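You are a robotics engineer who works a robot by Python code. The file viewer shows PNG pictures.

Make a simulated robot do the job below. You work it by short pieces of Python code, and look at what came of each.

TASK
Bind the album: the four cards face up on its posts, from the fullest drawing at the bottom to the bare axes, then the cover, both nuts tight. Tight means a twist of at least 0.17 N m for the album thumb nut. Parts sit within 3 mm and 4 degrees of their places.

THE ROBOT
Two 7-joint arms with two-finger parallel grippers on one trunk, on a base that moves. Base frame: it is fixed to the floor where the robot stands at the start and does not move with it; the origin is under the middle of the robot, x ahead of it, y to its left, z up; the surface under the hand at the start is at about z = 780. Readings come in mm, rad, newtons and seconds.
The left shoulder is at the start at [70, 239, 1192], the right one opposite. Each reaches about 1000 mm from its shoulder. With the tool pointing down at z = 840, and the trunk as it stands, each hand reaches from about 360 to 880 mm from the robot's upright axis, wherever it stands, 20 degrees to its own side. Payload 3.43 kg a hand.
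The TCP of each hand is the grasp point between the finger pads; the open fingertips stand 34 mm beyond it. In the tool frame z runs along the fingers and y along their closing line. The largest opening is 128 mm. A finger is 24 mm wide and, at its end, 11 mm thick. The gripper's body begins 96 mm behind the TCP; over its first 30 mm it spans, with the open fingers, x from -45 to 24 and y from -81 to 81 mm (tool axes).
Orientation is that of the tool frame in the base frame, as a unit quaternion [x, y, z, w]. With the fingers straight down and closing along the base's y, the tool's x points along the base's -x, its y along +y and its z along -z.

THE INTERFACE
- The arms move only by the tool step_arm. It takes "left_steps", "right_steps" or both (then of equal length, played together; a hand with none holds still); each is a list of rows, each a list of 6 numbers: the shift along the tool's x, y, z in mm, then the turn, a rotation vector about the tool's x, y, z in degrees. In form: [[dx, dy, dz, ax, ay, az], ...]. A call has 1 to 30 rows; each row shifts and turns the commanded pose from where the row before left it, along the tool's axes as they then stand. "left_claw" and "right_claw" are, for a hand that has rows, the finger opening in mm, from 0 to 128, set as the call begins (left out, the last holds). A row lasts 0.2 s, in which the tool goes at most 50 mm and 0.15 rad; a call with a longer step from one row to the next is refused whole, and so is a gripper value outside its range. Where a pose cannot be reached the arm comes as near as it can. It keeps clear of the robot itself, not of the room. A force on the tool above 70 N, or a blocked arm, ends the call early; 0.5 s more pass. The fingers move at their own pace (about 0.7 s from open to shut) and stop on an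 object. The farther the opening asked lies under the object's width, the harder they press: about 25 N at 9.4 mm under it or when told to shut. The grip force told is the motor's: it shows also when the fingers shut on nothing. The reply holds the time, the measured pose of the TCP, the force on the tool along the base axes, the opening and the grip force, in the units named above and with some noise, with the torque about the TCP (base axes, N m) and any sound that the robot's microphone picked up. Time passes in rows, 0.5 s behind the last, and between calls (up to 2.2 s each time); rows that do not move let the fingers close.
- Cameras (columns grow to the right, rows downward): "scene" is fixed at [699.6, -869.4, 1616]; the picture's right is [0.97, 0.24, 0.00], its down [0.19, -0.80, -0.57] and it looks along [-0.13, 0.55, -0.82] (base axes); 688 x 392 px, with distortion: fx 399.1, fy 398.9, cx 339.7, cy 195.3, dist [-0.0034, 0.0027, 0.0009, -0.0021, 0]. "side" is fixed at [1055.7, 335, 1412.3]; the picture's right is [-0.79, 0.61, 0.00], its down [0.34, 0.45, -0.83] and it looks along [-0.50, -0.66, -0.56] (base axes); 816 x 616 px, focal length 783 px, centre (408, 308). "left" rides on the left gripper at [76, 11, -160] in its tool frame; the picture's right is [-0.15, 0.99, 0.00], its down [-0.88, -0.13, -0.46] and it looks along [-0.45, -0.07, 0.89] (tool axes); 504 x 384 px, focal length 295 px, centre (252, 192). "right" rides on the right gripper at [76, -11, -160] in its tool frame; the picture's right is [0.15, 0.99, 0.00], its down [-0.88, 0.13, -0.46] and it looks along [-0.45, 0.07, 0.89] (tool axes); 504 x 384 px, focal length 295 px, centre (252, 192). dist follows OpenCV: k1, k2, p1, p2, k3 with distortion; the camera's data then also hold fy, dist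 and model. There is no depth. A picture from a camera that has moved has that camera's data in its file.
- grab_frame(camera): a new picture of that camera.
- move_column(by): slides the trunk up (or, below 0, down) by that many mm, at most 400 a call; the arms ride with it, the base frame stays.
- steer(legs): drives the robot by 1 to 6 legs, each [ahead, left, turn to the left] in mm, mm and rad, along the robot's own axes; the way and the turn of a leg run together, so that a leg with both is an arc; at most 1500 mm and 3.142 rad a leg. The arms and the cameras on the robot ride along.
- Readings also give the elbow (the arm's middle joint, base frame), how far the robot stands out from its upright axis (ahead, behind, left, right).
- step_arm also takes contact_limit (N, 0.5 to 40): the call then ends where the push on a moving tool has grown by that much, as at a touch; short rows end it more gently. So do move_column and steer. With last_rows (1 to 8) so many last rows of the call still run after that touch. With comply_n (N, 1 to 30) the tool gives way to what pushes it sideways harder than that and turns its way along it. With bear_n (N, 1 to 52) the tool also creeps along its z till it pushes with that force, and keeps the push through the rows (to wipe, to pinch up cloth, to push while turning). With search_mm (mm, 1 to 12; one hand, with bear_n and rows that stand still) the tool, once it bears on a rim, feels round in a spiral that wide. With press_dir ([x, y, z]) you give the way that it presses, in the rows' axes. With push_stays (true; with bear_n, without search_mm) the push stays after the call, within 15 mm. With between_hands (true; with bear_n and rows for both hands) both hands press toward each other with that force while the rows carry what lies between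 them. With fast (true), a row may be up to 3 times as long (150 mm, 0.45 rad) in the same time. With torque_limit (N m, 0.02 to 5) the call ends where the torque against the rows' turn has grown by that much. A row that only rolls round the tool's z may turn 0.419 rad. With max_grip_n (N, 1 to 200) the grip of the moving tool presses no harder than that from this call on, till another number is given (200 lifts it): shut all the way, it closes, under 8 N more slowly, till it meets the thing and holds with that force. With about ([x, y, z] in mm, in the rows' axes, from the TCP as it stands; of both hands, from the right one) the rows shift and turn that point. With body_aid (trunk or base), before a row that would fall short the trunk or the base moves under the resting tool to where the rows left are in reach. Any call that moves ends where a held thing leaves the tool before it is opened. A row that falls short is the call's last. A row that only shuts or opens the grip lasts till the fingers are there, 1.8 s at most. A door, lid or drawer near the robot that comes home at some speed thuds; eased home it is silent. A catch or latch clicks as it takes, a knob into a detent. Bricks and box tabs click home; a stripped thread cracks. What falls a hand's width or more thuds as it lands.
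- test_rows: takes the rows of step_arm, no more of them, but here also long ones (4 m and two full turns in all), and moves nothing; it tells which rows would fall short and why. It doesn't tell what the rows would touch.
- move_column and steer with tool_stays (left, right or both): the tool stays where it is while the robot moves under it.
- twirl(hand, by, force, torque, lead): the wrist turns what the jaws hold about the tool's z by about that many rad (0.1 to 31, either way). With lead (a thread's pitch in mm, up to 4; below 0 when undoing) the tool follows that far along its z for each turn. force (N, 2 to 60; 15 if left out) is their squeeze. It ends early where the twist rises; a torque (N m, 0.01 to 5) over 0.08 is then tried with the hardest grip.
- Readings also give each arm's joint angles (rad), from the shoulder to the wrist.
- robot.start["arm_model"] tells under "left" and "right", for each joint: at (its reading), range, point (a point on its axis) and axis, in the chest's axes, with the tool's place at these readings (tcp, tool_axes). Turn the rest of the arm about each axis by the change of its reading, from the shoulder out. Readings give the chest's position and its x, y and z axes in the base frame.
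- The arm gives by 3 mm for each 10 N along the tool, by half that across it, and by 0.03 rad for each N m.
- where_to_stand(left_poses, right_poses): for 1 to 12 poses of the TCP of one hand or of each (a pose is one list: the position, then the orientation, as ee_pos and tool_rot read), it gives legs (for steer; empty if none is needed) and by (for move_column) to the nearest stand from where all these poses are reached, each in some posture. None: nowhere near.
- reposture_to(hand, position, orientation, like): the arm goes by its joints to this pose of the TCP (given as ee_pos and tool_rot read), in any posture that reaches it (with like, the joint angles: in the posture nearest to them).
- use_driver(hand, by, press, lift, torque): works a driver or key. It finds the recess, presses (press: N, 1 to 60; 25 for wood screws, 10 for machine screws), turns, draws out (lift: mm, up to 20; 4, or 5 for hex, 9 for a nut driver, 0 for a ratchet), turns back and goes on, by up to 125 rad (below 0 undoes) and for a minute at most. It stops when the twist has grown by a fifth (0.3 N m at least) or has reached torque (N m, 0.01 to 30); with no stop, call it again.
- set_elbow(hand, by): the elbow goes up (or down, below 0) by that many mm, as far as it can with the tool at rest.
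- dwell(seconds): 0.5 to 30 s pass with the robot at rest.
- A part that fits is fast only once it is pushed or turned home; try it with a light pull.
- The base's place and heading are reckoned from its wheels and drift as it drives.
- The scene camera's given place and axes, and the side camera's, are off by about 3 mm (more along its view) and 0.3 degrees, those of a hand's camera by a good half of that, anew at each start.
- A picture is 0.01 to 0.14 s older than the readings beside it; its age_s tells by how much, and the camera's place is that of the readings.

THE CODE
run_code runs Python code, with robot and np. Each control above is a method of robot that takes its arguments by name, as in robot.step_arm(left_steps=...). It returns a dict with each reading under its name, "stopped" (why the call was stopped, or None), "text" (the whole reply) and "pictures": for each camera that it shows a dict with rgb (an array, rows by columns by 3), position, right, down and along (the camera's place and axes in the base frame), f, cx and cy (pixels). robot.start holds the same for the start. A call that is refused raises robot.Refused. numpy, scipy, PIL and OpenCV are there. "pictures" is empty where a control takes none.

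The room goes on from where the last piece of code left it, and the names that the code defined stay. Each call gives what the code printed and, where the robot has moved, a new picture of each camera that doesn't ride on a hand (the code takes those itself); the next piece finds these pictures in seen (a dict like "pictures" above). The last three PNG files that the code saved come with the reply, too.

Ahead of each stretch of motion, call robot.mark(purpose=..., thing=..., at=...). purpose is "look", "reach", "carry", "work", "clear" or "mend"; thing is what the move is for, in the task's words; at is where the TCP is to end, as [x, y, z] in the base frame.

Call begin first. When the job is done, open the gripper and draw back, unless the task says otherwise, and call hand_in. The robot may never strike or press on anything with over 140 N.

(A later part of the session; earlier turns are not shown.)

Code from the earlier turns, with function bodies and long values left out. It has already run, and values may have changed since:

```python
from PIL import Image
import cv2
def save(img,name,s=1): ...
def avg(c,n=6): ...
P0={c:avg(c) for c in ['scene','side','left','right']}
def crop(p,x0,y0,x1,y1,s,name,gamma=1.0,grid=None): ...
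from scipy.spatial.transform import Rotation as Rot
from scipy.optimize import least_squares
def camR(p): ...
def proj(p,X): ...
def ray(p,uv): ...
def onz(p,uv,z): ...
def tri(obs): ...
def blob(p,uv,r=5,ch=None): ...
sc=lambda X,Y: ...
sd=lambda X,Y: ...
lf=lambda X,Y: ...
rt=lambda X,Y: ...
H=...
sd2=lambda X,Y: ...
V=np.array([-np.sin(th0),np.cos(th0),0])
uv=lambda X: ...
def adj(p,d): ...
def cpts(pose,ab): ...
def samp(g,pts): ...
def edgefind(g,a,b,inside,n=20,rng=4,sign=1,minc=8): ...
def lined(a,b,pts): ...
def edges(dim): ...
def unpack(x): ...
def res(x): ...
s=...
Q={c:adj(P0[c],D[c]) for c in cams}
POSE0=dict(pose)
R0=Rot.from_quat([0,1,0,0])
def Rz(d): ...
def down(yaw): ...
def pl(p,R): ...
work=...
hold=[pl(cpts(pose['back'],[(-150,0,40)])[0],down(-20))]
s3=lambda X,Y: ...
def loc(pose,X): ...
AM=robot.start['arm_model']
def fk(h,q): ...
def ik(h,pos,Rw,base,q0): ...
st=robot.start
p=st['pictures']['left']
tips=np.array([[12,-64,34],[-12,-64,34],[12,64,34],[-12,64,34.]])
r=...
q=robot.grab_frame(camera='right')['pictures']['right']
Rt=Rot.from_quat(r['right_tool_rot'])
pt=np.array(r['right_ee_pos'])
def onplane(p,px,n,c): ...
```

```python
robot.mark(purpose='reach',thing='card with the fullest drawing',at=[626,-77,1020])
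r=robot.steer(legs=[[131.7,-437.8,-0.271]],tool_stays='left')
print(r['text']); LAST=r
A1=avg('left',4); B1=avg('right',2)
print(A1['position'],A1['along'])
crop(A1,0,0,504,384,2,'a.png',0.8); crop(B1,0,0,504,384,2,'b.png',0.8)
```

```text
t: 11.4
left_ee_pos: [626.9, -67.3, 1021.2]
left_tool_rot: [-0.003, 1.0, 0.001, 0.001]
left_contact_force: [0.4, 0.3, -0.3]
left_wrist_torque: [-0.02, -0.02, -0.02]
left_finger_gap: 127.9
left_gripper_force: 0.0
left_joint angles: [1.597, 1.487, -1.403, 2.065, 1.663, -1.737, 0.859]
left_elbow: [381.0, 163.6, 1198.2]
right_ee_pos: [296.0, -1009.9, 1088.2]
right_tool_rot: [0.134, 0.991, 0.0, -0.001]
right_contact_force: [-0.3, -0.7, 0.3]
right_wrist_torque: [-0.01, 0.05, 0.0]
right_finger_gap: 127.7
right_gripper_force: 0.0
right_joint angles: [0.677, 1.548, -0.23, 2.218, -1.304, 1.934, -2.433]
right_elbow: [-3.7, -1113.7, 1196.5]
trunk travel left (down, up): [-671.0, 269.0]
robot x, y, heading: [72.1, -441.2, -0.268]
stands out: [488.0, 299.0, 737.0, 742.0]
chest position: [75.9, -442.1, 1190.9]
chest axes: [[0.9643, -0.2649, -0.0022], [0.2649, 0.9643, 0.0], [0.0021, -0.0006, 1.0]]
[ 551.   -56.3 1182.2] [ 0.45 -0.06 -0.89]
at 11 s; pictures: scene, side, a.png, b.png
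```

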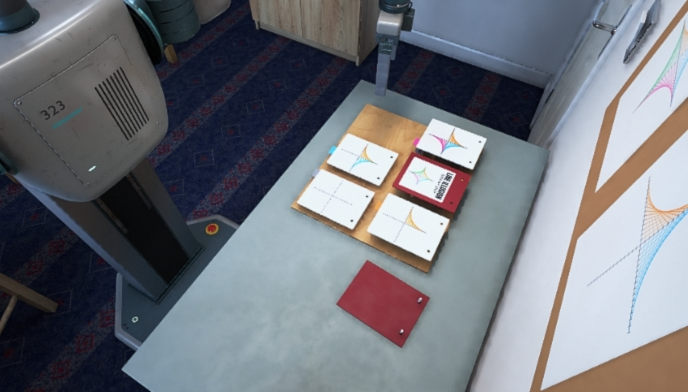

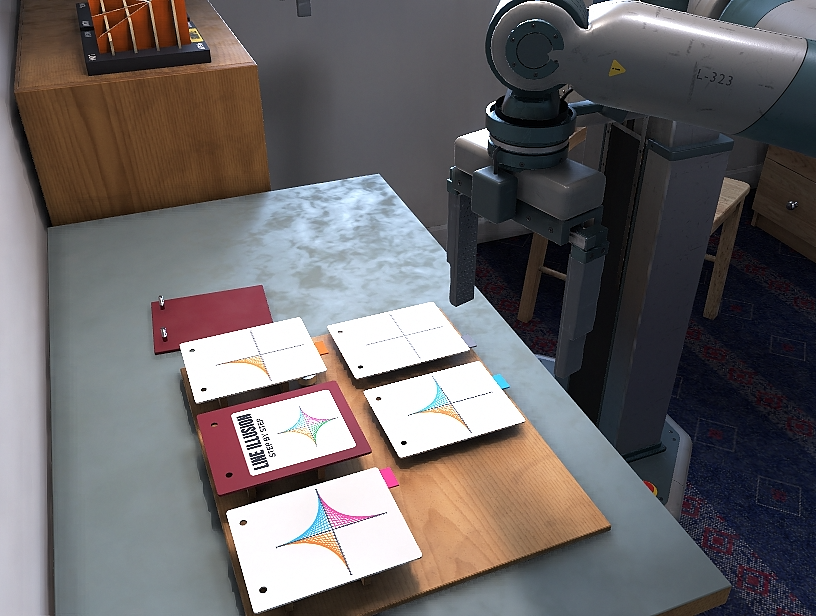

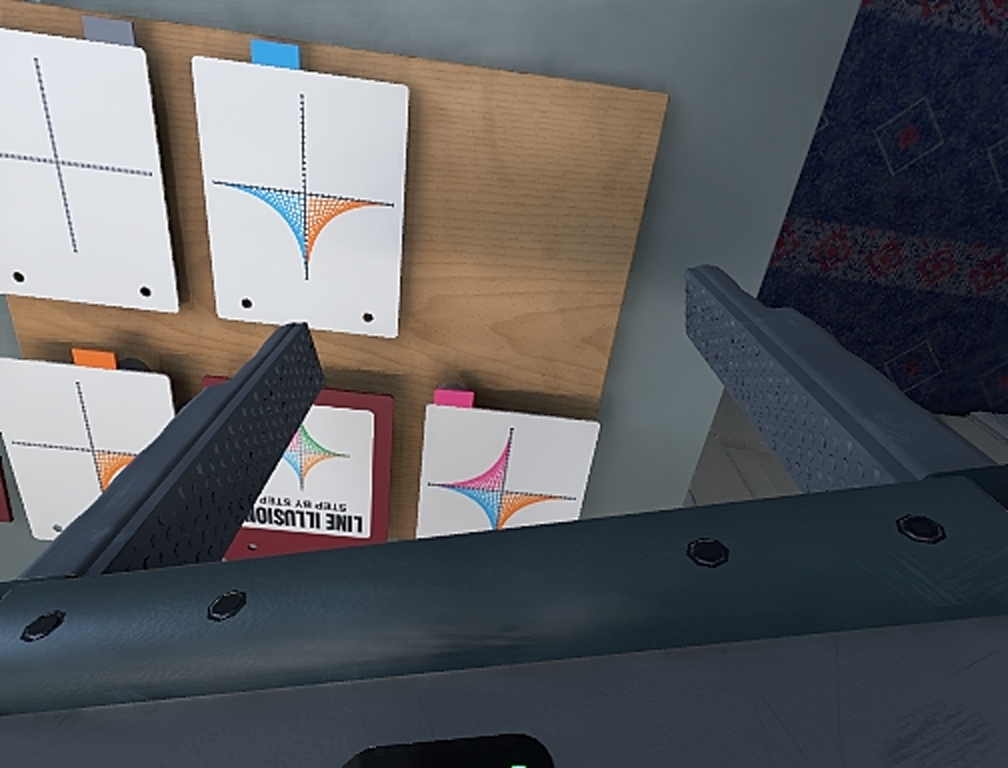

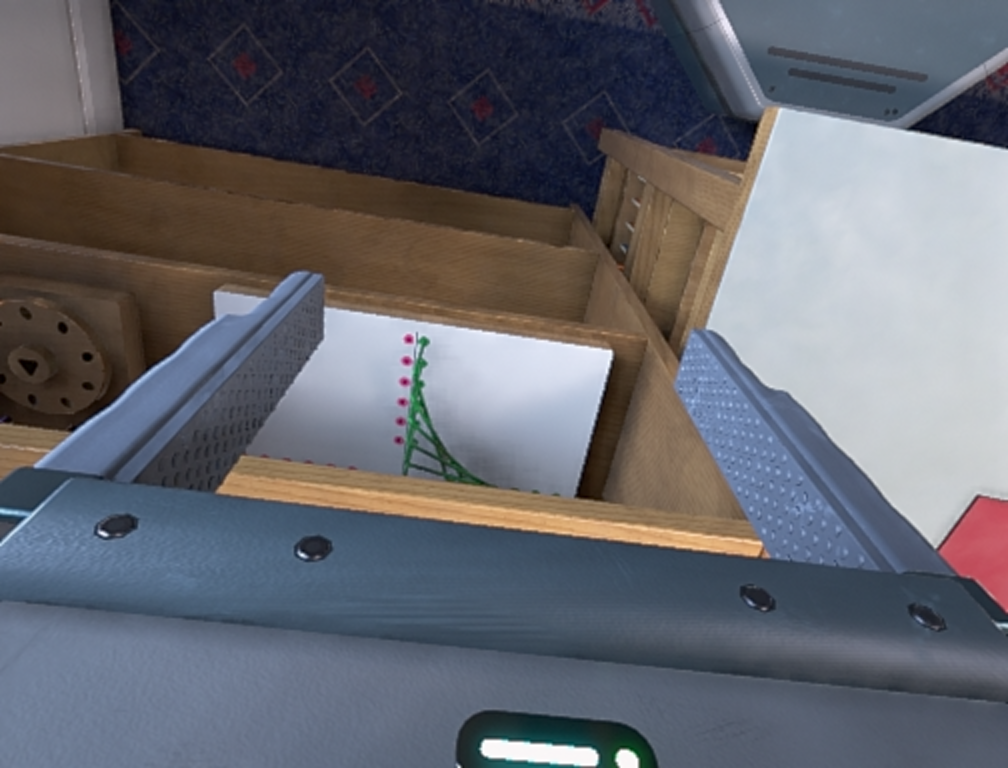

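```python
from scipy.spatial.transform import Slerp
from scipy.interpolate import PchipInterpolator
def mount(h):
    s=1 if h=='left' else -1; a=np.radians(8.4)*s; tl=np.arcsin(0.4555)
    rad=np.array([np.cos(a),np.sin(a),0]); right=np.array([-np.sin(a),np.cos(a),0]); z=np.array([0,0,1.])
    along=-rad*np.sin(tl)+z*np.cos(tl); dn=np.cross(along,right)
    return 76.5*rad-160*z, np.array([right,dn,along]).T
def handpose(p,h='left'):
    t,R=mount(h); Rh=camR(p)@R.T; return p['position']-Rh@t, Rot.from_matrix(Rh)
def rd(h='left'): return np.array(LAST[h+'_ee_pos'],float),Rot.from_quat(LAST[h+'_tool_rot'])
def ypr(R): return (R*R0.inv()).as_euler('ZYX',degrees=True)
def mkrows(p0,Rs,wps,v=40,w=6.5,n=None,blend=25):
    Ps=[np.array(p0,float)]+[np.array(a,float) for a,b in wps]; Rl=Rot.concatenate([Rs]+[b for a,b in wps])
    seg=np.array([max(np.linalg.norm(Ps[i+1]-Ps[i]),np.degrees((Rl[i].inv()*Rl[i+1]).magnitude())*v/w,1e-3) for i in range(len(wps))])
    S=np.r_[0,np.cumsum(seg)]; L=S[-1]; Ps=np.array(Ps)
    def lin(s): return np.array([np.interp(s,S,Ps[:,k]) for k in range(3)])
    def pos(s):
        for i in range(1,len(S)-1):
            b=min(blend,seg[i-1]/2,seg[i]/2)
            if abs(s-S[i])<b:
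                t=(s-S[i]+b)/(2*b); return (1-t)**2*lin(S[i]-b)+2*t*(1-t)*Ps[i]+t*t*lin(S[i]+b)
        return lin(s)
    if n is None:
        n=1
        while True:
            wt=np.array([min(1,(i+1)/3.,(n-i)/3.) for i in range(n)])
            if L/wt.sum()<=v or n>=30: break
            n+=1
    wt=np.array([min(1,(i+1)/3.,(n-i)/3.) for i in range(n)]); ss=np.minimum(np.cumsum(wt)/wt.sum()*L,L)
    sl=Slerp(S,Rl); rows=[]; p,R=Ps[0],Rs
    for s in ss:
        p2,R2=pos(s),sl(s); rows.append([float(a) for a in np.r_[R.inv().apply(p2-p),np.degrees((R.inv()*R2).as_rotvec())]]); p,R=p2,R2
    return rows
def show(r,h='left'):
    print('t',r['t'],'stopped',r['stopped'],'pos',r[h+'_ee_pos'],'ypr',ypr(Rot.from_quat(r[h+'_tool_rot'])),'F',r[h+'_contact_force'],r.get(h+'_mean force'),'T',r[h+'_wrist_torque'],'gap',r[h+'_finger_gap'],'grip',r[h+'_gripper_force'],'q',r[h+'_joint angles'],'chest',r['chest position'])
    ex=[k for k in r if k not in robot.start and 'mean force' not in k]
    for k in ex: print('  ',k,r[k])
def step(rows,h='left',claw=None,**kw):
    global LAST
    a={h+'_steps':rows}
    if claw is not None: a[h+'_claw']=claw
    r=robot.step_arm(**a,**kw); LAST=r; show(r,h); return r
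def cur(h='left'):
    return handpose(robot.grab_frame(camera=h)['pictures'][h],h)
def go(wps,h='left',claw=None,v=40,w=6.5,n=None,blend=25,still=0,**kw):
    p,R=cur(h); rows=mkrows(p,R,wps,v,w,n,blend)+[[0.]*6]*still
    r=step(rows,h,claw,**kw); p,R=cur(h); print('  hand',p,ypr(R),'err',p-wps[-1][0],ypr(R)-ypr(wps[-1][1])); return r
p,R=cur(); print(p,ypr(R),rd()[0],ypr(rd()[1]))
for k in ['bluL','bluR','axL','axR']:
    X0=onz(P0['left'],H[k]['left'],807); px=blob(A1,proj(A1,X0)[0],5); print(k,onz(A1,px,807)-X0)
tgt=cpts(POSE0['pink'],[(-30,0,34+35)])[0]
rows=mkrows(p,R,[(tgt,down(-15.3))]); print(np.array(rows)); print(robot.test_rows(left_steps=rows)['text'])
robot.mark(purpose='reach',thing='card with the fullest drawing',at=tgt.tolist())
go([(tgt,down(-15.3))])
A2=avg('left',6); S2=avg('side',4); C2=avg('scene',4)
crop(A2,0,0,504,300,3,'a.png',0.8,20)
```

```text
[ 627.2   -66.88 1022.41] [ 0.32 -0.16  0.06] [ 626.9  -67.3 1021.2] [ 0.34 -0.11  0.11]
bluL [0.75 4.9  0.  ]
bluR [0.45 4.46 0.  ]
axL [0.44 4.05 0.  ]
axR [0.46 4.03 0.  ]
[[-11.04  -2.2    5.86   0.     0.01   0.74]
 [-22.13  -4.11  11.71   0.01   0.01   1.49]
 [-33.35  -5.3   17.56   0.01   0.02   2.23]
 [-33.54  -4.    17.55   0.01   0.02   2.23]
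 [-33.67  -2.68  17.54   0.01   0.02   2.23]
 [-33.76  -1.37  17.52   0.01   0.02   2.23]
 [-33.79  -0.05  17.51   0.01   0.02   2.23]
 [-22.52   0.85  11.67   0.01   0.01   1.49]
 [-11.25   0.72   5.83   0.     0.01   0.74]]
every row is in reach
t 14.4 stopped None pos [857.9, -111.6, 901.3] ypr [-15.17  -0.11   0.02] F [-0.3, 0.5, -0.2] None T [0.0, 0.01, -0.02] gap 127.9 grip 0.0 q [1.422, 0.983, -1.468, 1.237, 1.497, -1.522, 0.255] chest [75.8, -444.4, 1191.4]
   left joints allow a turn about the tool's z of [3.142, -2.618]
  hand [ 857.96 -112.06  900.05] [-15.21   0.03   0.06] err [-1.61 -0.42  0.04] [0.09 0.03 0.06]
at 14 s; pictures: scene, side, a.png
```

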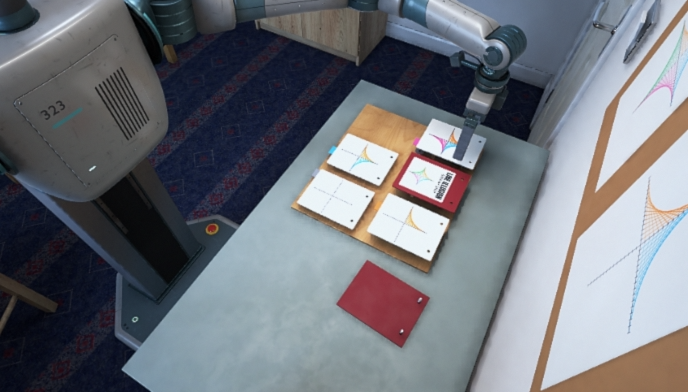

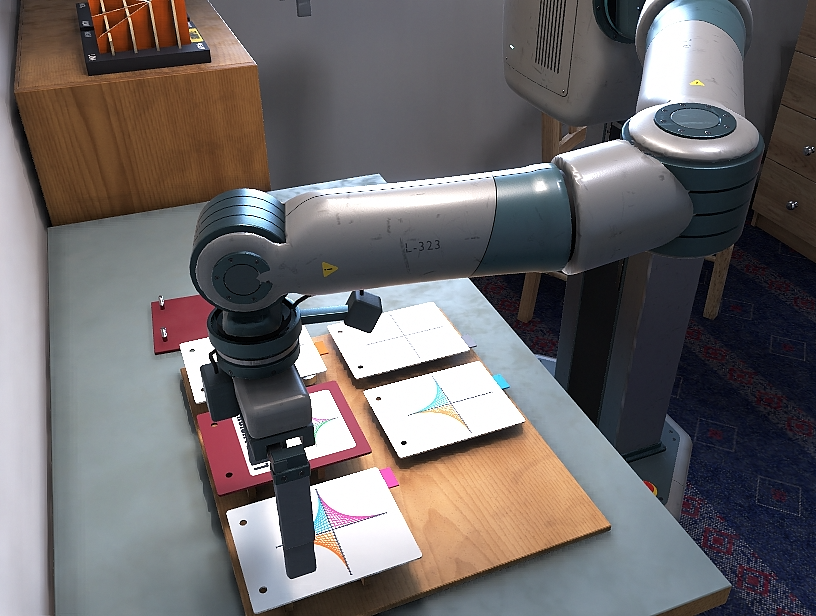

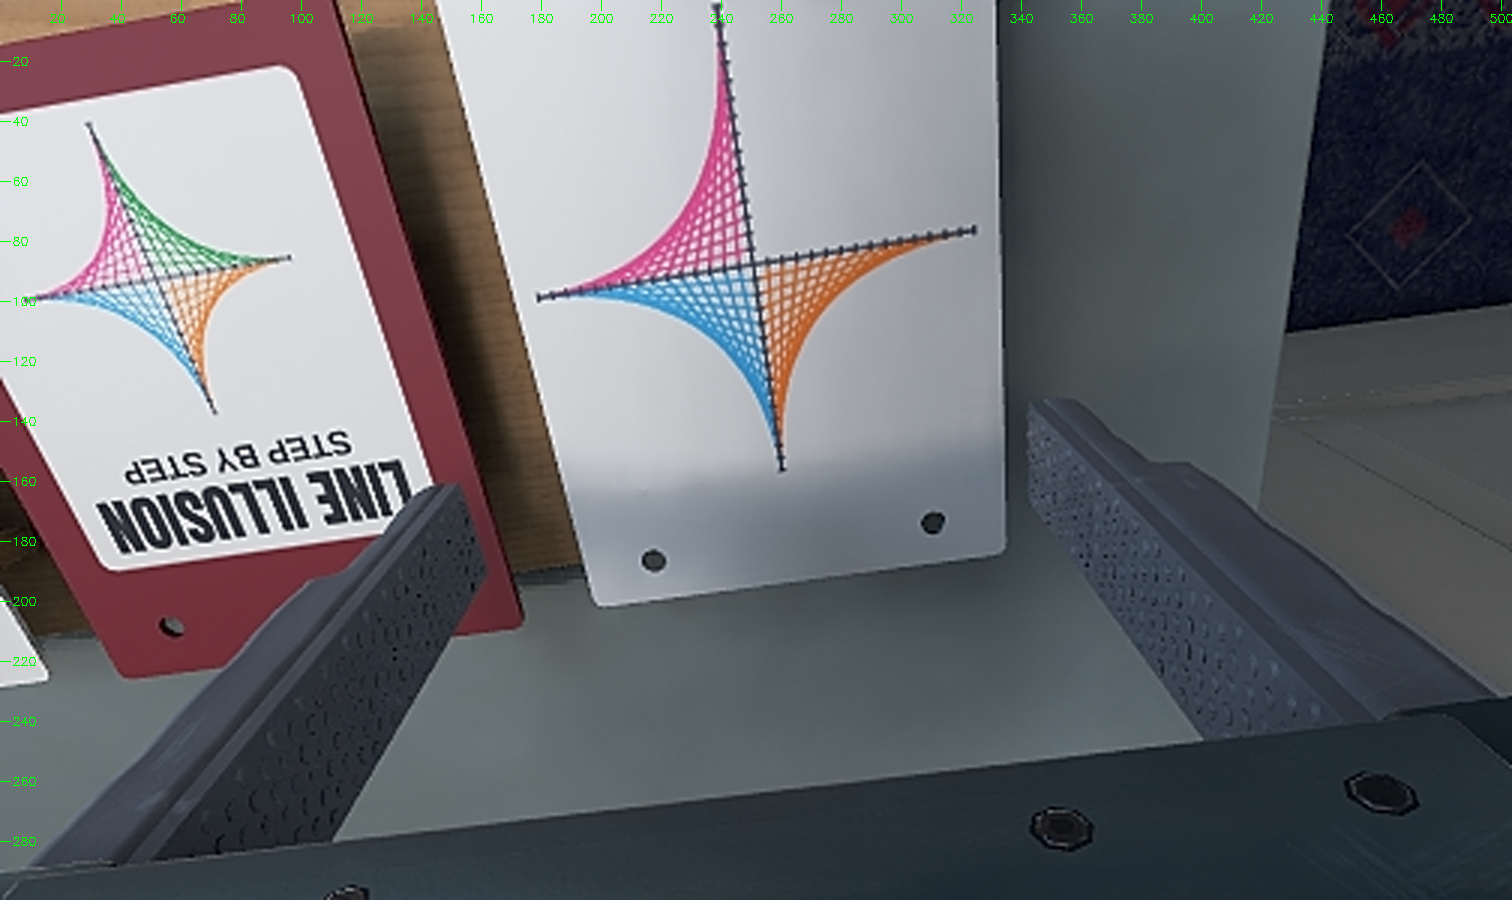

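```python
g=A2['rgb'].mean(2); g0=P0['left']['rgb'].mean(2); gr=A2['rgb'][:,:,0]
FE=[('tipR',edgefind(gr,(154,164),(161.5,187),(140,190),n=12,rng=3,sign=-1,minc=3)),
('tipL',edgefind(g,(342.7,137),(342.6,163),(355,160),n=12,rng=3,sign=-1,minc=1)),
('farR',edgefind(g,(148,216),(114,275),(120,220),n=15,rng=3,sign=-1,minc=3)),
('farR',edgefind(gr,(160.5,194),(153,207),(120,190),n=5,rng=3,sign=-1,minc=3)),
('farL',edgefind(g0,(345,170),(362,193),(380,170),n=10,rng=3,sign=-1,minc=2)),
('farL',edgefind(g,(370,204),(398,242),(400,200),n=10,rng=3,sign=-1,minc=2))]
for n,pts in FE:
    c=pts.mean(0); u,s_,vt=np.linalg.svd(pts-c); print(n,len(pts),pts[0],pts[-1],(s_[1]/np.sqrt(len(pts))).round(2))
tm,Rm=mount('left'); CT=dict(position=tm,right=Rm[:,0],down=Rm[:,1],along=Rm[:,2],f=A2['f'],cx=252.,cy=192.)
def fres(d,w,gap=64):
    q=adj(CT,d); r=[]
    L={'tipR':[(w,-gap,34),(-w,-gap,34)],'tipL':[(w,gap,34),(-w,gap,34)],'farR':[(-w,-gap,34),(-w,-gap,-40)],'farL':[(-w,gap,34),(-w,gap,-40)]}
    for n,pts in FE:
        a,b=proj(q,np.array(L[n])); r+=list(lined(a,b,pts)/0.8)
    r+=list((proj(q,[(w,-gap,34),(w,gap,34)])-np.array([(153,160.8),(342.7,133.3)])).ravel()/0.5)
    return np.array(r)
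s=least_squares(lambda y:np.r_[fres(y[:6],y[6]),y[:6]/np.array([1.7,1.7,4,.2,.2,.2]),(y[6]-11.5)/1],np.r_[np.zeros(6),11.5]); print(s.x, np.abs(s.fun).max())
DL=s.x[:6].copy()
CARD=np.array([120,154.7,12.5]); COV=np.array([125.5,160.5,15.4])
def feats(A,pose,dim,red=False,es=('L','R','far'),rng=4,arange=(-125,8),d=None):
    q=adj(A,DL if d is None else d); im=A['rgb']
    g=im[:,:,2] if not red else (im[:,:,0]+im[:,:,2]-2*im[:,:,1])
    out=[]; ins=proj(q,cpts(pose,[(-60,0)]))[0]; W,L,e_=dim
    for e in es:
        ab={'L':[(arange[0],W/2),(arange[1],W/2)],'R':[(arange[0],-W/2),(arange[1],-W/2)],'far':[(e_,-W/2+7),(e_,W/2-7)],'near':[(e_-L,-W/2+7),(e_-L,W/2-7)]}[e]
        a,b=proj(q,cpts(pose,ab)); pts=edgefind(g,a,b,ins,n=25,rng=rng,minc=4)
        if len(pts): pts=pts[FREE[np.round(pts[:,1]).astype(int),np.round(pts[:,0]).astype(int)]>0]
        if len(pts)>3: out.append((e,pts))
    hs=[]
    for sg in (1,-1):
        px=proj(q,cpts(pose,[(0,40*sg)]))[0]
        if 10<px[0]<494 and FREE[int(px[1]),int(px[0])]: hs.append((sg,blob(dict(rgb=g[:,:,None]),px,8,0)))
    return out,hs
FREE=np.ones((384,504),np.uint8)
cv2.fillPoly(FREE,[np.array([(160,156),(171,190),(118,280),(0,300),(0,285),(100,188),(140,156)]),np.array([(335,130),(335,170),(395,248),(504,240),(504,228),(398,148),(358,127)]),np.array([(0,285),(504,227),(504,384),(0,384)])],0)
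def cres(q,pose,dim,F):
    r=[]
    for e,pts in F[0]:
        a,b=proj(q,cpts(pose,edges(dim)[e])); r+=list(lined(a,b,pts)/0.8)
    for sg,px in F[1]: r+=list((proj(q,cpts(pose,[(0,40*sg)]))[0]-px)/0.2)
    return np.array(r)
def fitcard(A,pose,dim=CARD,red=False,zsig=10,**kw):
    pose=np.array(pose,float); z0=pose[2]; q=adj(A,DL)
    for rng in (8,3,3):
        F=feats(A,pose,dim,red,rng=rng,**kw)
        s=least_squares(lambda y:np.r_[cres(q,y,dim,F),(y[2]-z0)/zsig],pose,loss='soft_l1',f_scale=0.7); pose=s.x
    for e,pts in F[0]:
        l=np.array([loc(pose,onz(q,p,pose[2])) for p in pts])[:,0 if e in('far','near') else 1]; print('   ',e,len(pts),np.median(l).round(2),l.std().round(2),end=';')
    print([loc(pose,onz(q,px,pose[2]))[:2] for sg,px in F[1]])
    return pose,F
pk,Fk=fitcard(A2,POSE0['pink']+[0,4,-4,0]); print(pk)
pb,Fb=fitcard(A1,POSE0['blu']+[0,4,-4,0],es=('L','R','far','near')); print(pb)
pb0,Fb0=fitcard(P0['left'],POSE0['blu']+[0,0,-4,0],es=('L','R','far','near')); print(pb0)
print(loc(pk,cur()[0]))
crop(A2,200,160,330,205,12,'a.png',0.8,10)
crop(A2,30,180,110,235,12,'b.png',0.6,10)
crop(S2,140,285,190,360,14,'c.png',0.8,10)
```

```text
tipR 12 [154.1  163.97] [161.21 187.09] 0.23
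Traceback (most recent call last):
  File "code13", line 10, in <module>
    c=pts.mean(0); u,s_,vt=np.linalg.svd(pts-c); print(n,len(pts),pts[0],pts[-1],(s_[1]/np.sqrt(len(pts))).round(2))
                                                                                  ~~^^^
IndexError: index 1 is out of bounds for axis 0 with size 1
at 14 s; pictures: none, as the robot has not moved
```

```python
gb=A2['rgb'][:,:,2]-A2['rgb'][:,:,1]
FE=[('tipR',edgefind(gr,(154,164),(161.5,187),(140,190),n=12,rng=3,sign=-1,minc=3)),
('tipL',edgefind(g0,(342.7,137),(342.6,163),(355,160),n=12,rng=3,sign=-1,minc=1)),
('farR',edgefind(g,(148,216),(114,275),(120,220),n=15,rng=3,sign=-1,minc=3)),
('farR',edgefind(gr,(160.5,194),(153,207),(120,190),n=5,rng=3,sign=-1,minc=3)),
('farL',edgefind(g0,(345,170),(362,193),(380,170),n=10,rng=3,sign=-1,minc=2)),
('farL',edgefind(gb,(370,204),(398,242),(400,200),n=10,rng=3,sign=1,minc=1))]
FE=[f for f in FE if len(f[1])>2]
for n,pts in FE:
    c=pts.mean(0); u,s_,vt=np.linalg.svd(pts-c); print(n,len(pts),pts[0],pts[-1],(s_[1]/np.sqrt(len(pts))).round(2))
tm,Rm=mount('left'); CT=dict(position=tm,right=Rm[:,0],down=Rm[:,1],along=Rm[:,2],f=A2['f'],cx=252.,cy=192.)
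def fres(d,w,gap=64):
    q=adj(CT,d); r=[]
    L={'tipR':[(w,-gap,34),(-w,-gap,34)],'tipL':[(w,gap,34),(-w,gap,34)],'farR':[(-w,-gap,34),(-w,-gap,-40)],'farL':[(-w,gap,34),(-w,gap,-40)]}
    for n,pts in FE:
        a,b=proj(q,np.array(L[n])); r+=list(lined(a,b,pts)/0.8)
    r+=list((proj(q,[(w,-gap,34),(w,gap,34)])-np.array([(153,160.8),(342.7,133.3)])).ravel()/0.5)
    return np.array(r)
s=least_squares(lambda y:np.r_[fres(y[:6],y[6]),y[:6]/np.array([1.7,1.7,4,.2,.2,.2]),(y[6]-11.5)/1],np.r_[np.zeros(6),11.5]); print(s.x, np.abs(s.fun).max())
DL=s.x[:6].copy()
CARD=np.array([120,154.7,12.5]); COV=np.array([125.5,160.5,15.4])
def feats(A,pose,dim,red=False,es=('L','R','far'),rng=4,arange=(-125,8),d=None):
    q=adj(A,DL if d is None else d); im=A['rgb']
    g=im[:,:,2] if not red else (im[:,:,0]+im[:,:,2]-2*im[:,:,1])
    out=[]; ins=proj(q,cpts(pose,[(-60,0)]))[0]; W,L,e_=dim
    for e in es:
        ab={'L':[(arange[0],W/2),(arange[1],W/2)],'R':[(arange[0],-W/2),(arange[1],-W/2)],'far':[(e_,-W/2+7),(e_,W/2-7)],'near':[(e_-L,-W/2+7),(e_-L,W/2-7)]}[e]
        a,b=proj(q,cpts(pose,ab)); pts=edgefind(g,a,b,ins,n=25,rng=rng,minc=4)
        if len(pts): pts=pts[FREE[np.clip(np.round(pts[:,1]).astype(int),0,383),np.clip(np.round(pts[:,0]).astype(int),0,503)]>0]
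        if len(pts)>3: out.append((e,pts))
    hs=[]
    for sg in (1,-1):
        px=proj(q,cpts(pose,[(0,40*sg)]))[0]
        if 10<px[0]<494 and FREE[int(px[1]),int(px[0])]: hs.append((sg,blob(dict(rgb=g[:,:,None]),px,8,0)))
    return out,hs
FREE=np.ones((384,504),np.uint8)
for poly in [np.array([(160,156),(171,190),(118,280),(0,300),(0,285),(100,188),(140,156)]),np.array([(335,130),(335,170),(395,248),(504,240),(504,228),(398,148),(358,127)]),np.array([(0,285),(504,227),(504,384),(0,384)])]:
    cv2.fillPoly(FREE,[poly.astype(np.int32)],0)
def cres(q,pose,dim,F):
    r=[]
    for e,pts in F[0]:
        a,b=proj(q,cpts(pose,edges(dim)[e])); r+=list(lined(a,b,pts)/0.8)
    for sg,px in F[1]: r+=list((proj(q,cpts(pose,[(0,40*sg)]))[0]-px)/0.2)
    return np.array(r)
def fitcard(A,pose,dim=CARD,red=False,zsig=10,**kw):
    pose=np.array(pose,float); z0=pose[2]; q=adj(A,DL)
    for rng in (8,3,3):
        F=feats(A,pose,dim,red,rng=rng,**kw)
        s=least_squares(lambda y:np.r_[cres(q,y,dim,F),(y[2]-z0)/zsig],pose,loss='soft_l1',f_scale=0.7); pose=s.x
    for e,pts in F[0]:
        l=np.array([loc(pose,onz(q,p,pose[2])) for p in pts])[:,0 if e in('far','near') else 1]; print('   ',e,len(pts),np.median(l).round(2),l.std().round(2),end=';')
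    print([loc(pose,onz(q,px,pose[2]))[:2] for sg,px in F[1]])
    return pose,F
pk,Fk=fitcard(A2,POSE0['pink']+[0,4,-4,0]); print(pk)
pb,Fb=fitcard(A1,POSE0['blu']+[0,4,-4,0],es=('L','R','far','near')); print(pb)
pb0,Fb0=fitcard(P0['left'],POSE0['blu']+[0,0,-4,0],es=('L','R','far','near')); print(pb0)
print(loc(pk,cur()[0]))
crop(A2,200,160,330,205,12,'a.png',0.8,10)
crop(A2,30,180,110,235,12,'b.png',0.6,10)
crop(S2,140,285,190,360,14,'c.png',0.8,10)
```

```text
tipR 12 [154.1  163.97] [161.21 187.09] 0.23
tipL 12 [342.1 137. ] [342.3 163. ] 0.07
farR 15 [147.65 215.8 ] [113.31 274.6 ] 0.04
farR 5 [160.24 193.85] [152.83 206.9 ] 0.08
farL 10 [345.08 169.94] [361.92 193.06] 0.04
farL 10 [370. 204.] [397.6 242.3] 0.11
[ 1.8  -1.16  5.23 -0.03  0.13  0.06 11.66] 1.3084009446411609
    L 22 60.0 0.11;    R 25 -60.0 0.03;    far 25 12.6 0.09;[array([-0.13, 39.8 ]), array([ -0.  , -39.96])]
[ 891.2  -112.67  827.26  -15.24]
    L 25 60.0 0.15;    R 25 -60.0 0.09;    far 16 12.65 0.12;    near 25 -142.22 0.08;[array([-0.01, 39.89]), array([ -0.06, -39.81])]
[ 669.79 -201.64  805.24  -15.29]
    L 25 60.0 0.19;    R 25 -59.77 0.14;    far 16 12.28 0.17;    near 25 -142.3 0.12;[array([12.26, 37.14]), array([ 11.82, -42.84])]
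[ 669.71 -207.02  804.23  -15.45]
[-32.23  -8.15  72.79]
at 14 s; pictures: a.png, b.png, c.png
```

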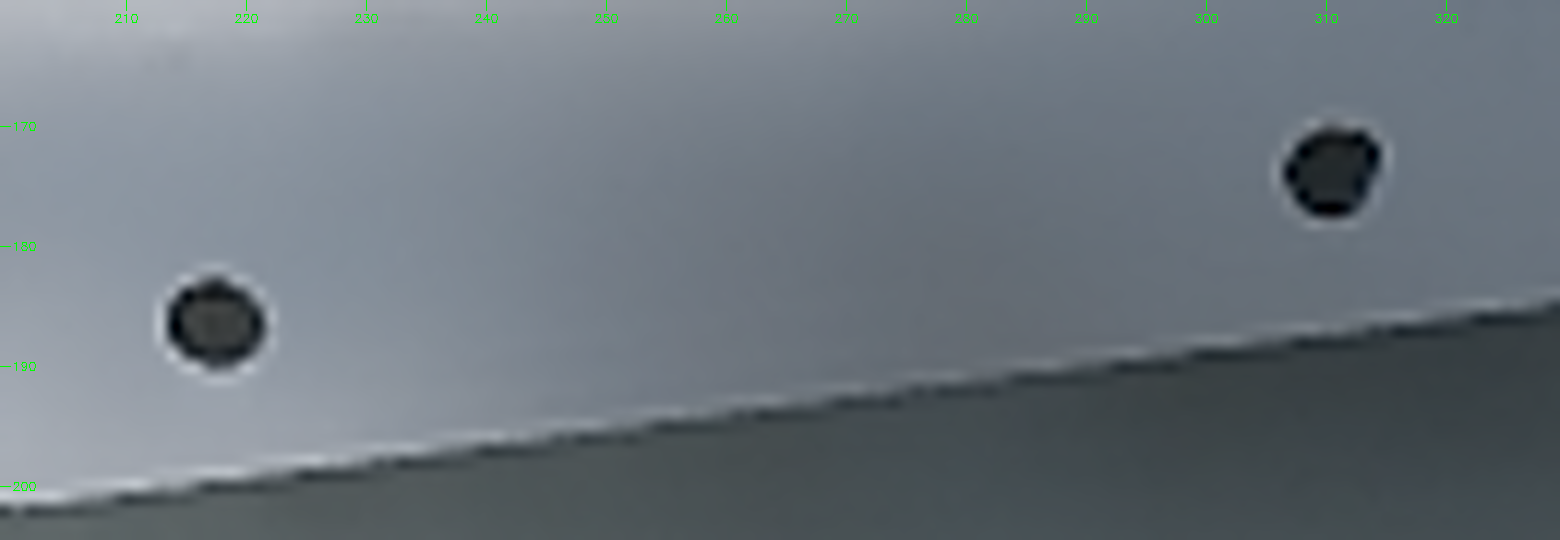

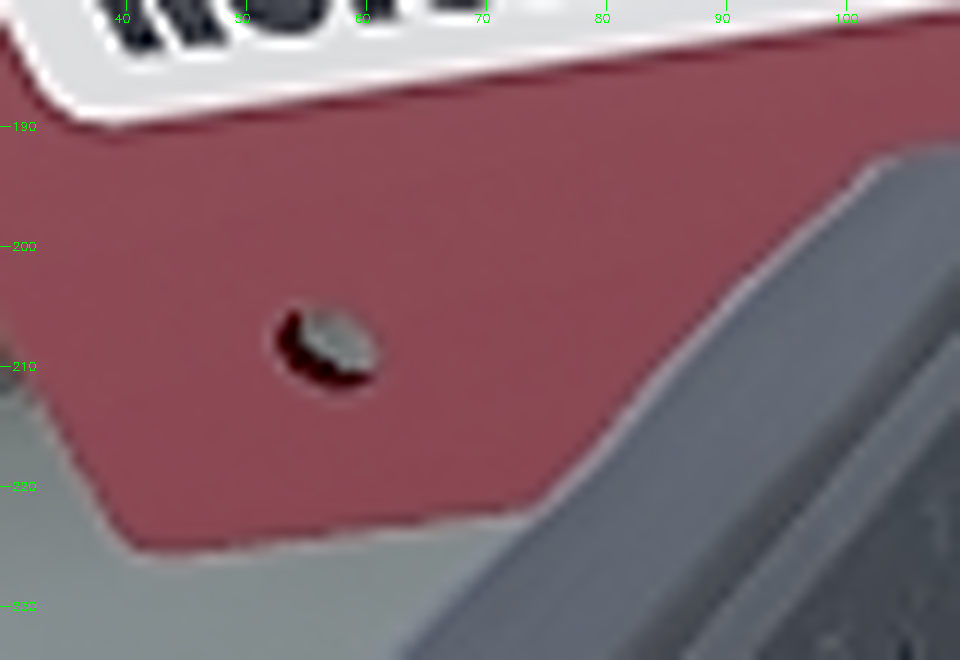

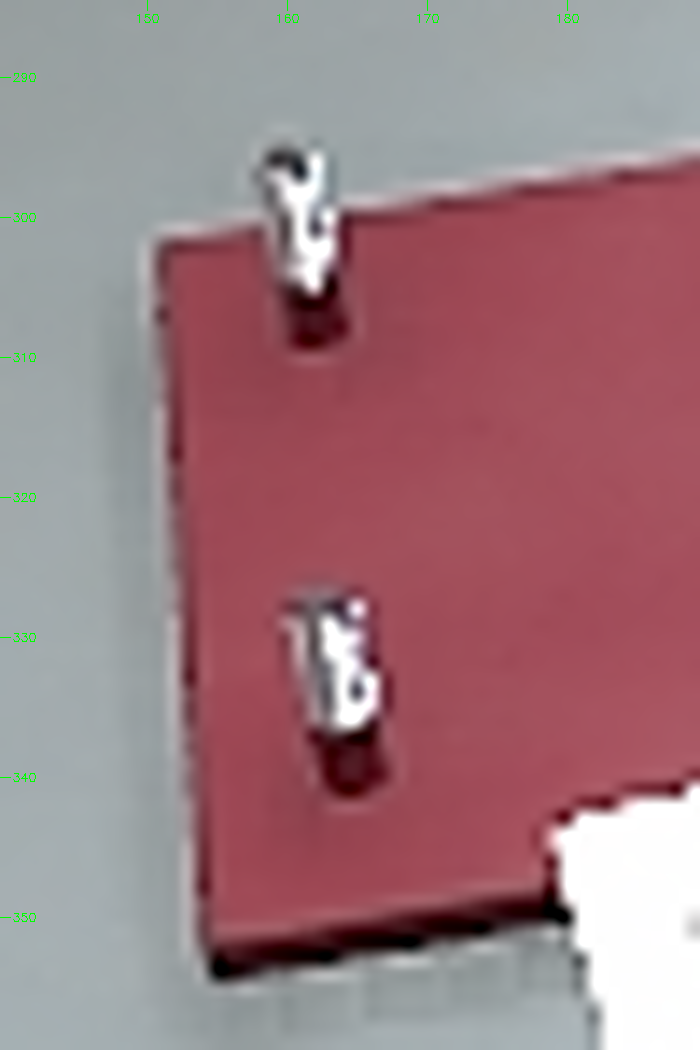

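```python
def overlay(p,q,polys,x0,y0,x1,y1,s,name,gamma=0.8,closed=True):
    im=np.clip(p['rgb'],0,255).astype(np.float32)[y0:y1,x0:x1]; im=255*(im/255)**gamma
    im=np.clip(cv2.resize(im,None,fx=s,fy=s,interpolation=cv2.INTER_CUBIC),0,255).astype(np.uint8).copy()
    cols=[(0,255,0),(255,255,0),(0,255,255),(255,0,255)]
    for i,X in enumerate(polys):
        px=((proj(q,X)-[x0,y0]+0.5)*s-0.5)
        cv2.polylines(im,[np.round(px*16).astype(np.int32)],closed,cols[(i//2)%4],1,cv2.LINE_AA,4)
    if name: Image.fromarray(im).save(name)
    return im
def tipboxes(p,R,gap):
    return [R.apply([(12,s*gap/2,34),(-12,s*gap/2,34),(-12,s*(gap/2+11),34),(12,s*(gap/2+11),34)])+p for s in (1,-1)]
OFF=(pk-POSE0['pink'])[:3]; print(OFF)
p,R=cur()
overlay(S2,Q['side'],tipboxes(p-OFF,R,128),250,440,350,600,7,'a.png')
overlay(C2,Q['scene'],tipboxes(p-OFF,R,128),430,100,500,180,12,'b.png')
pc,Fc=fitcard(A2,POSE0['cov']+np.r_[OFF,0],COV,red=True,zsig=0.1); print(pc,POSE0['cov']+np.r_[OFF,0])
```

```text
[ 2.69  6.88 -3.75]
    L 20 62.9 0.2;    R 10 -63.39 0.14;    far 6 15.61 0.22;[array([ -0.05, -39.95])]
[ 853.25 -252.42  828.35  -15.45] [ 853.18 -252.33  828.31  -15.28]
at 14 s; pictures: a.png, b.png
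```

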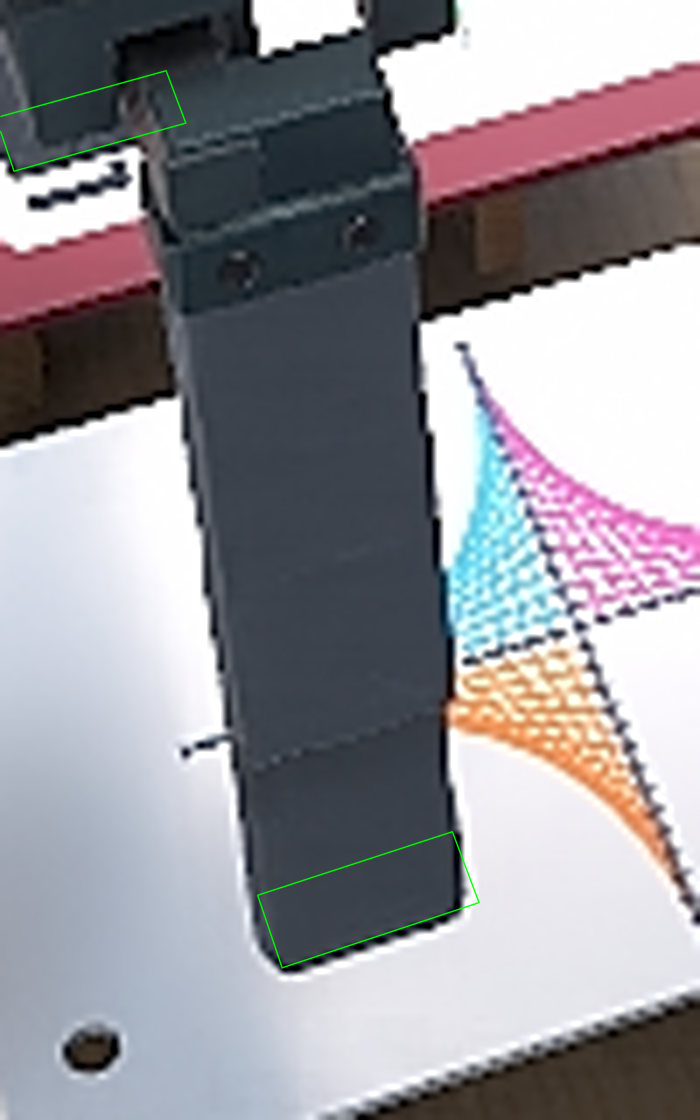

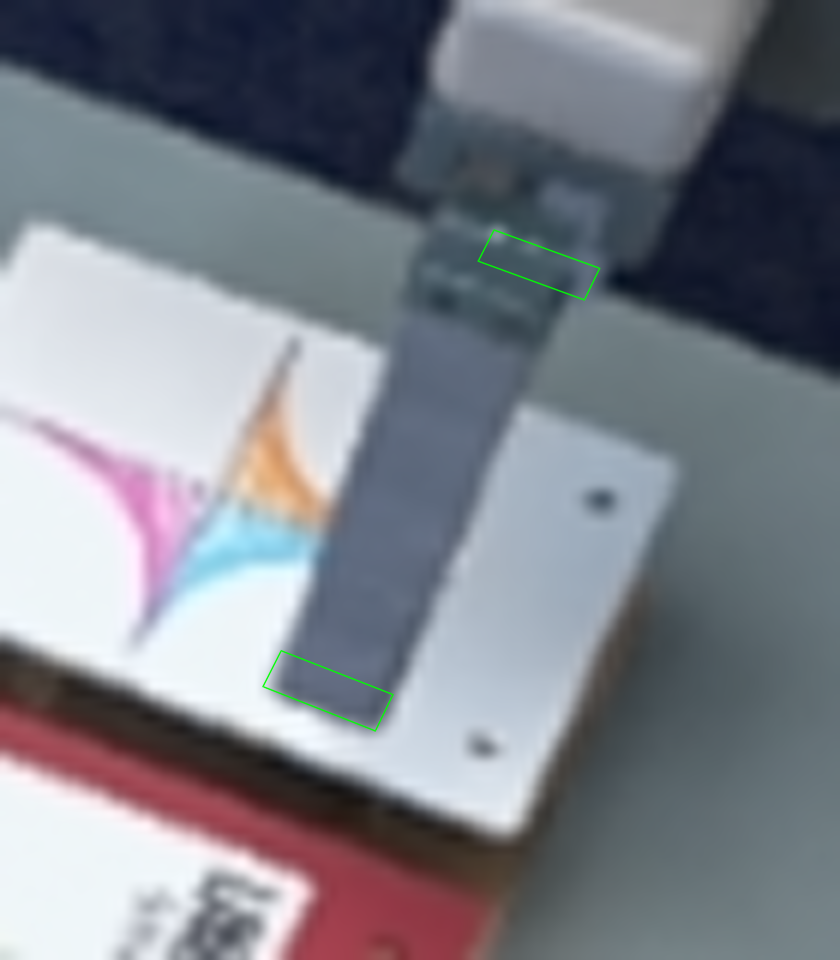

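```python
tgt=cpts(pk,[(-30,0,34-5.5)])[0]
robot.mark(purpose='reach',thing='card with the fullest drawing',at=tgt.tolist())
go([(tgt+[0,0,20],down(pk[3])),(tgt,down(pk[3]))],v=10,blend=10)
A3=avg('left',4)
pk3,F3=fitcard(A3,pk); print(pk3,loc(pk3,cur()[0]))
crop(A3,100,60,420,260,4,'a.png',0.8,20)
```

```text
t 16.2 stopped None pos [862.2, -104.1, 855.9] ypr [-15.17  -0.11   0.02] F [-1.0, -0.7, -0.1] None T [0.0, 0.0, 0.01] gap 127.9 grip 0.1 q [1.379, 0.967, -1.511, 1.182, 1.506, -1.435, 0.218] chest [76.8, -442.4, 1188.6]
   left joints allow a turn about the tool's z of [3.142, -2.793]
  hand [ 863.59 -104.12  855.74] [-15.31  -0.04   0.06] err [ 1.33  0.66 -0.03] [-0.07 -0.04  0.06]
    L 17 60.06 0.09;    R 20 -60.0 0.04;    far 25 12.58 0.07;[array([-0.05, 39.82]), array([ -0.06, -39.93])]
[ 892.59 -112.01  827.74  -15.32] [-30.05  -0.05  28.  ]
at 16 s; pictures: scene, side, a.png
```

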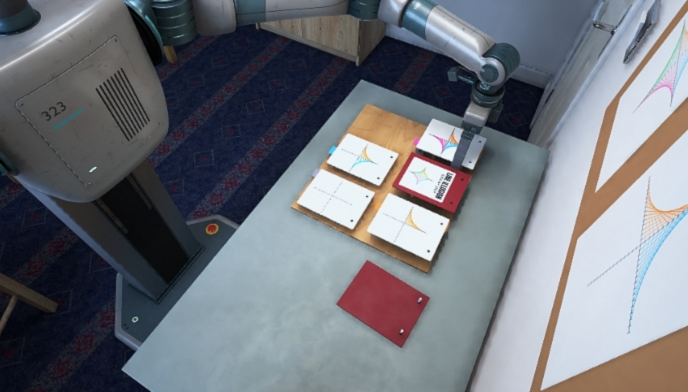

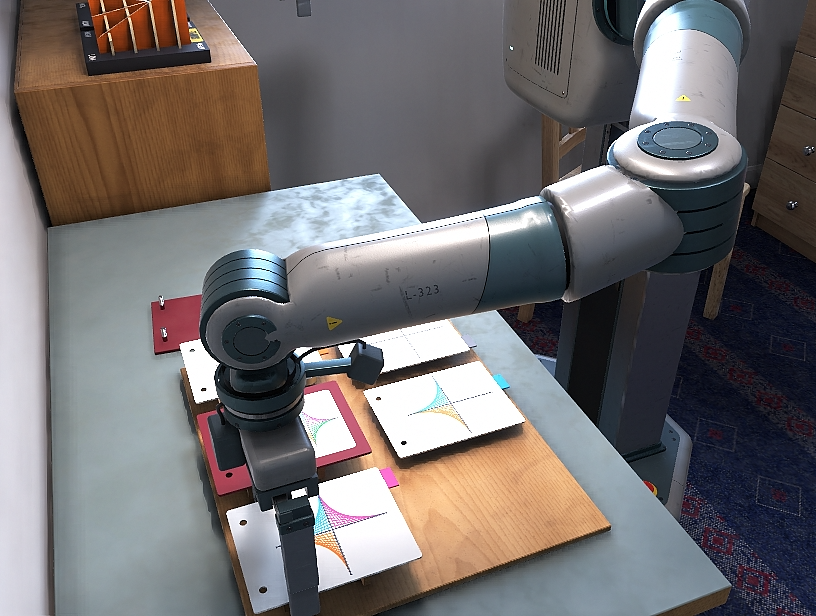

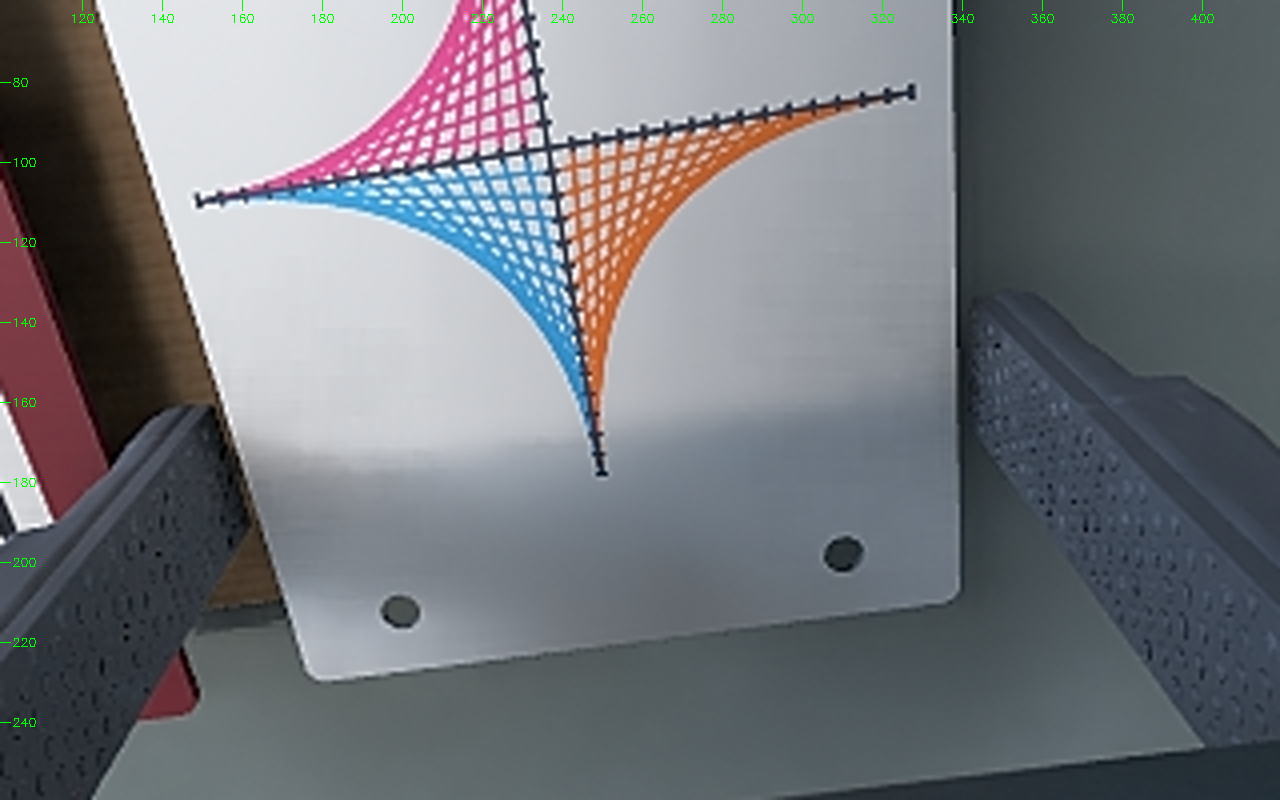

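```python
CMD={'left':(np.array([862.5,-104.3,856.1]),Rot.from_euler('ZYX',[-15.2,-0.06,0.04],degrees=True)*R0),'right':rd('right')}
LOG=[]
def show(r,h='left'):
    print('t',r['t'],'stopped',r['stopped'],'pos',r[h+'_ee_pos'],'ypr',ypr(Rot.from_quat(r[h+'_tool_rot'])),'F',r[h+'_contact_force'],r.get(h+'_mean force'),'T',r[h+'_wrist_torque'],'gap',r[h+'_finger_gap'],'grip',r[h+'_gripper_force'],'q',r[h+'_joint angles'])
    for k in r:
        if k not in robot.start and 'mean force' not in k and 'joints allow' not in k: print('  ',k,r[k])
def resync(h='left'):
    p1,R1=rd(h); p2,R2=cur(h); CMD[h]=(0.7*p1+0.3*p2,Rot.concatenate([R1,R2]).mean([0.6,0.4]))
def step(rows,h='left',claw=None,**kw):
    global LAST
    a={h+'_steps':rows}
    if claw is not None: a[h+'_claw']=claw
    r=robot.step_arm(**a,**kw); LAST=r; show(r,h)
    p,R=CMD[h]
    for w in rows: p=p+R.apply(w[:3]); R=R*Rot.from_rotvec(np.radians(w[3:]))
    CMD[h]=(p,R)
    if r['stopped'] or any(k in kw for k in('bear_n','comply_n','about')): resync(h)
    p,R=CMD[h]; p1,R1=rd(h); p2,R2=cur(h); LOG.append((h,p,R,p1,R1,p2,R2))
    print('  cmd',p,ypr(R),'read-cmd',p1-p,np.degrees((R1*R.inv()).as_rotvec()),'cam-cmd',p2-p,np.degrees((R2*R.inv()).as_rotvec()))
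    return r
def go(wps,h='left',claw=None,v=40,w=6.5,n=None,blend=25,still=0,pre=0,**kw):
    p,R=CMD[h]; return step([[0.]*6]*pre+mkrows(p,R,wps,v,w,n,blend)+[[0.]*6]*still,h,claw,**kw)
def look(n=4,h='left'):
    A=avg(h,n); A['given']={k:A[k] for k in('position','right','down','along')}
    p,R=CMD[h]; t,Rm=mount(h); A['position']=p+R.apply(t); A['right'],A['down'],A['along']=(R.as_matrix()@Rm).T; A['hand']=(p.copy(),R)
    return A
robot.mark(purpose='reach',thing='card with the fullest drawing',at=CMD['left'][0].tolist())
step([[0.]*6],claw=0,max_grip_n=15)
A4=look()
pk4,F4=fitcard(A4,pk); print(pk4,loc(pk4,CMD['left'][0]))
crop(A4,100,60,420,260,4,'a.png',0.8,20)
```

```text
t 16.9 stopped None pos [862.0, -104.2, 856.7] ypr [-15.17   0.02   0.11] F [-0.4, 0.5, 0.3] [-0.08, -0.07, -0.06] T [-0.05, 0.02, -0.01] gap 119.2 grip 14.0 q [1.379, 0.963, -1.511, 1.176, 1.506, -1.436, 0.215]
  cmd [ 862.5 -104.3  856.1] [-15.2   -0.06   0.04] read-cmd [-0.5  0.1  0.6] [0.09 0.05 0.03] cam-cmd [-0.  -0.5 -2.2] [ 0.04  0.2  -0.05]
    L 18 60.06 0.11;    R 20 -60.0 0.03;    far 25 12.58 0.07;[array([-0.02, 39.91]), array([ -0.17, -39.91])]
[ 891.15 -112.1   828.25  -15.11] [-29.69   0.06  27.85]
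at 17 s; pictures: scene, side, a.png
```

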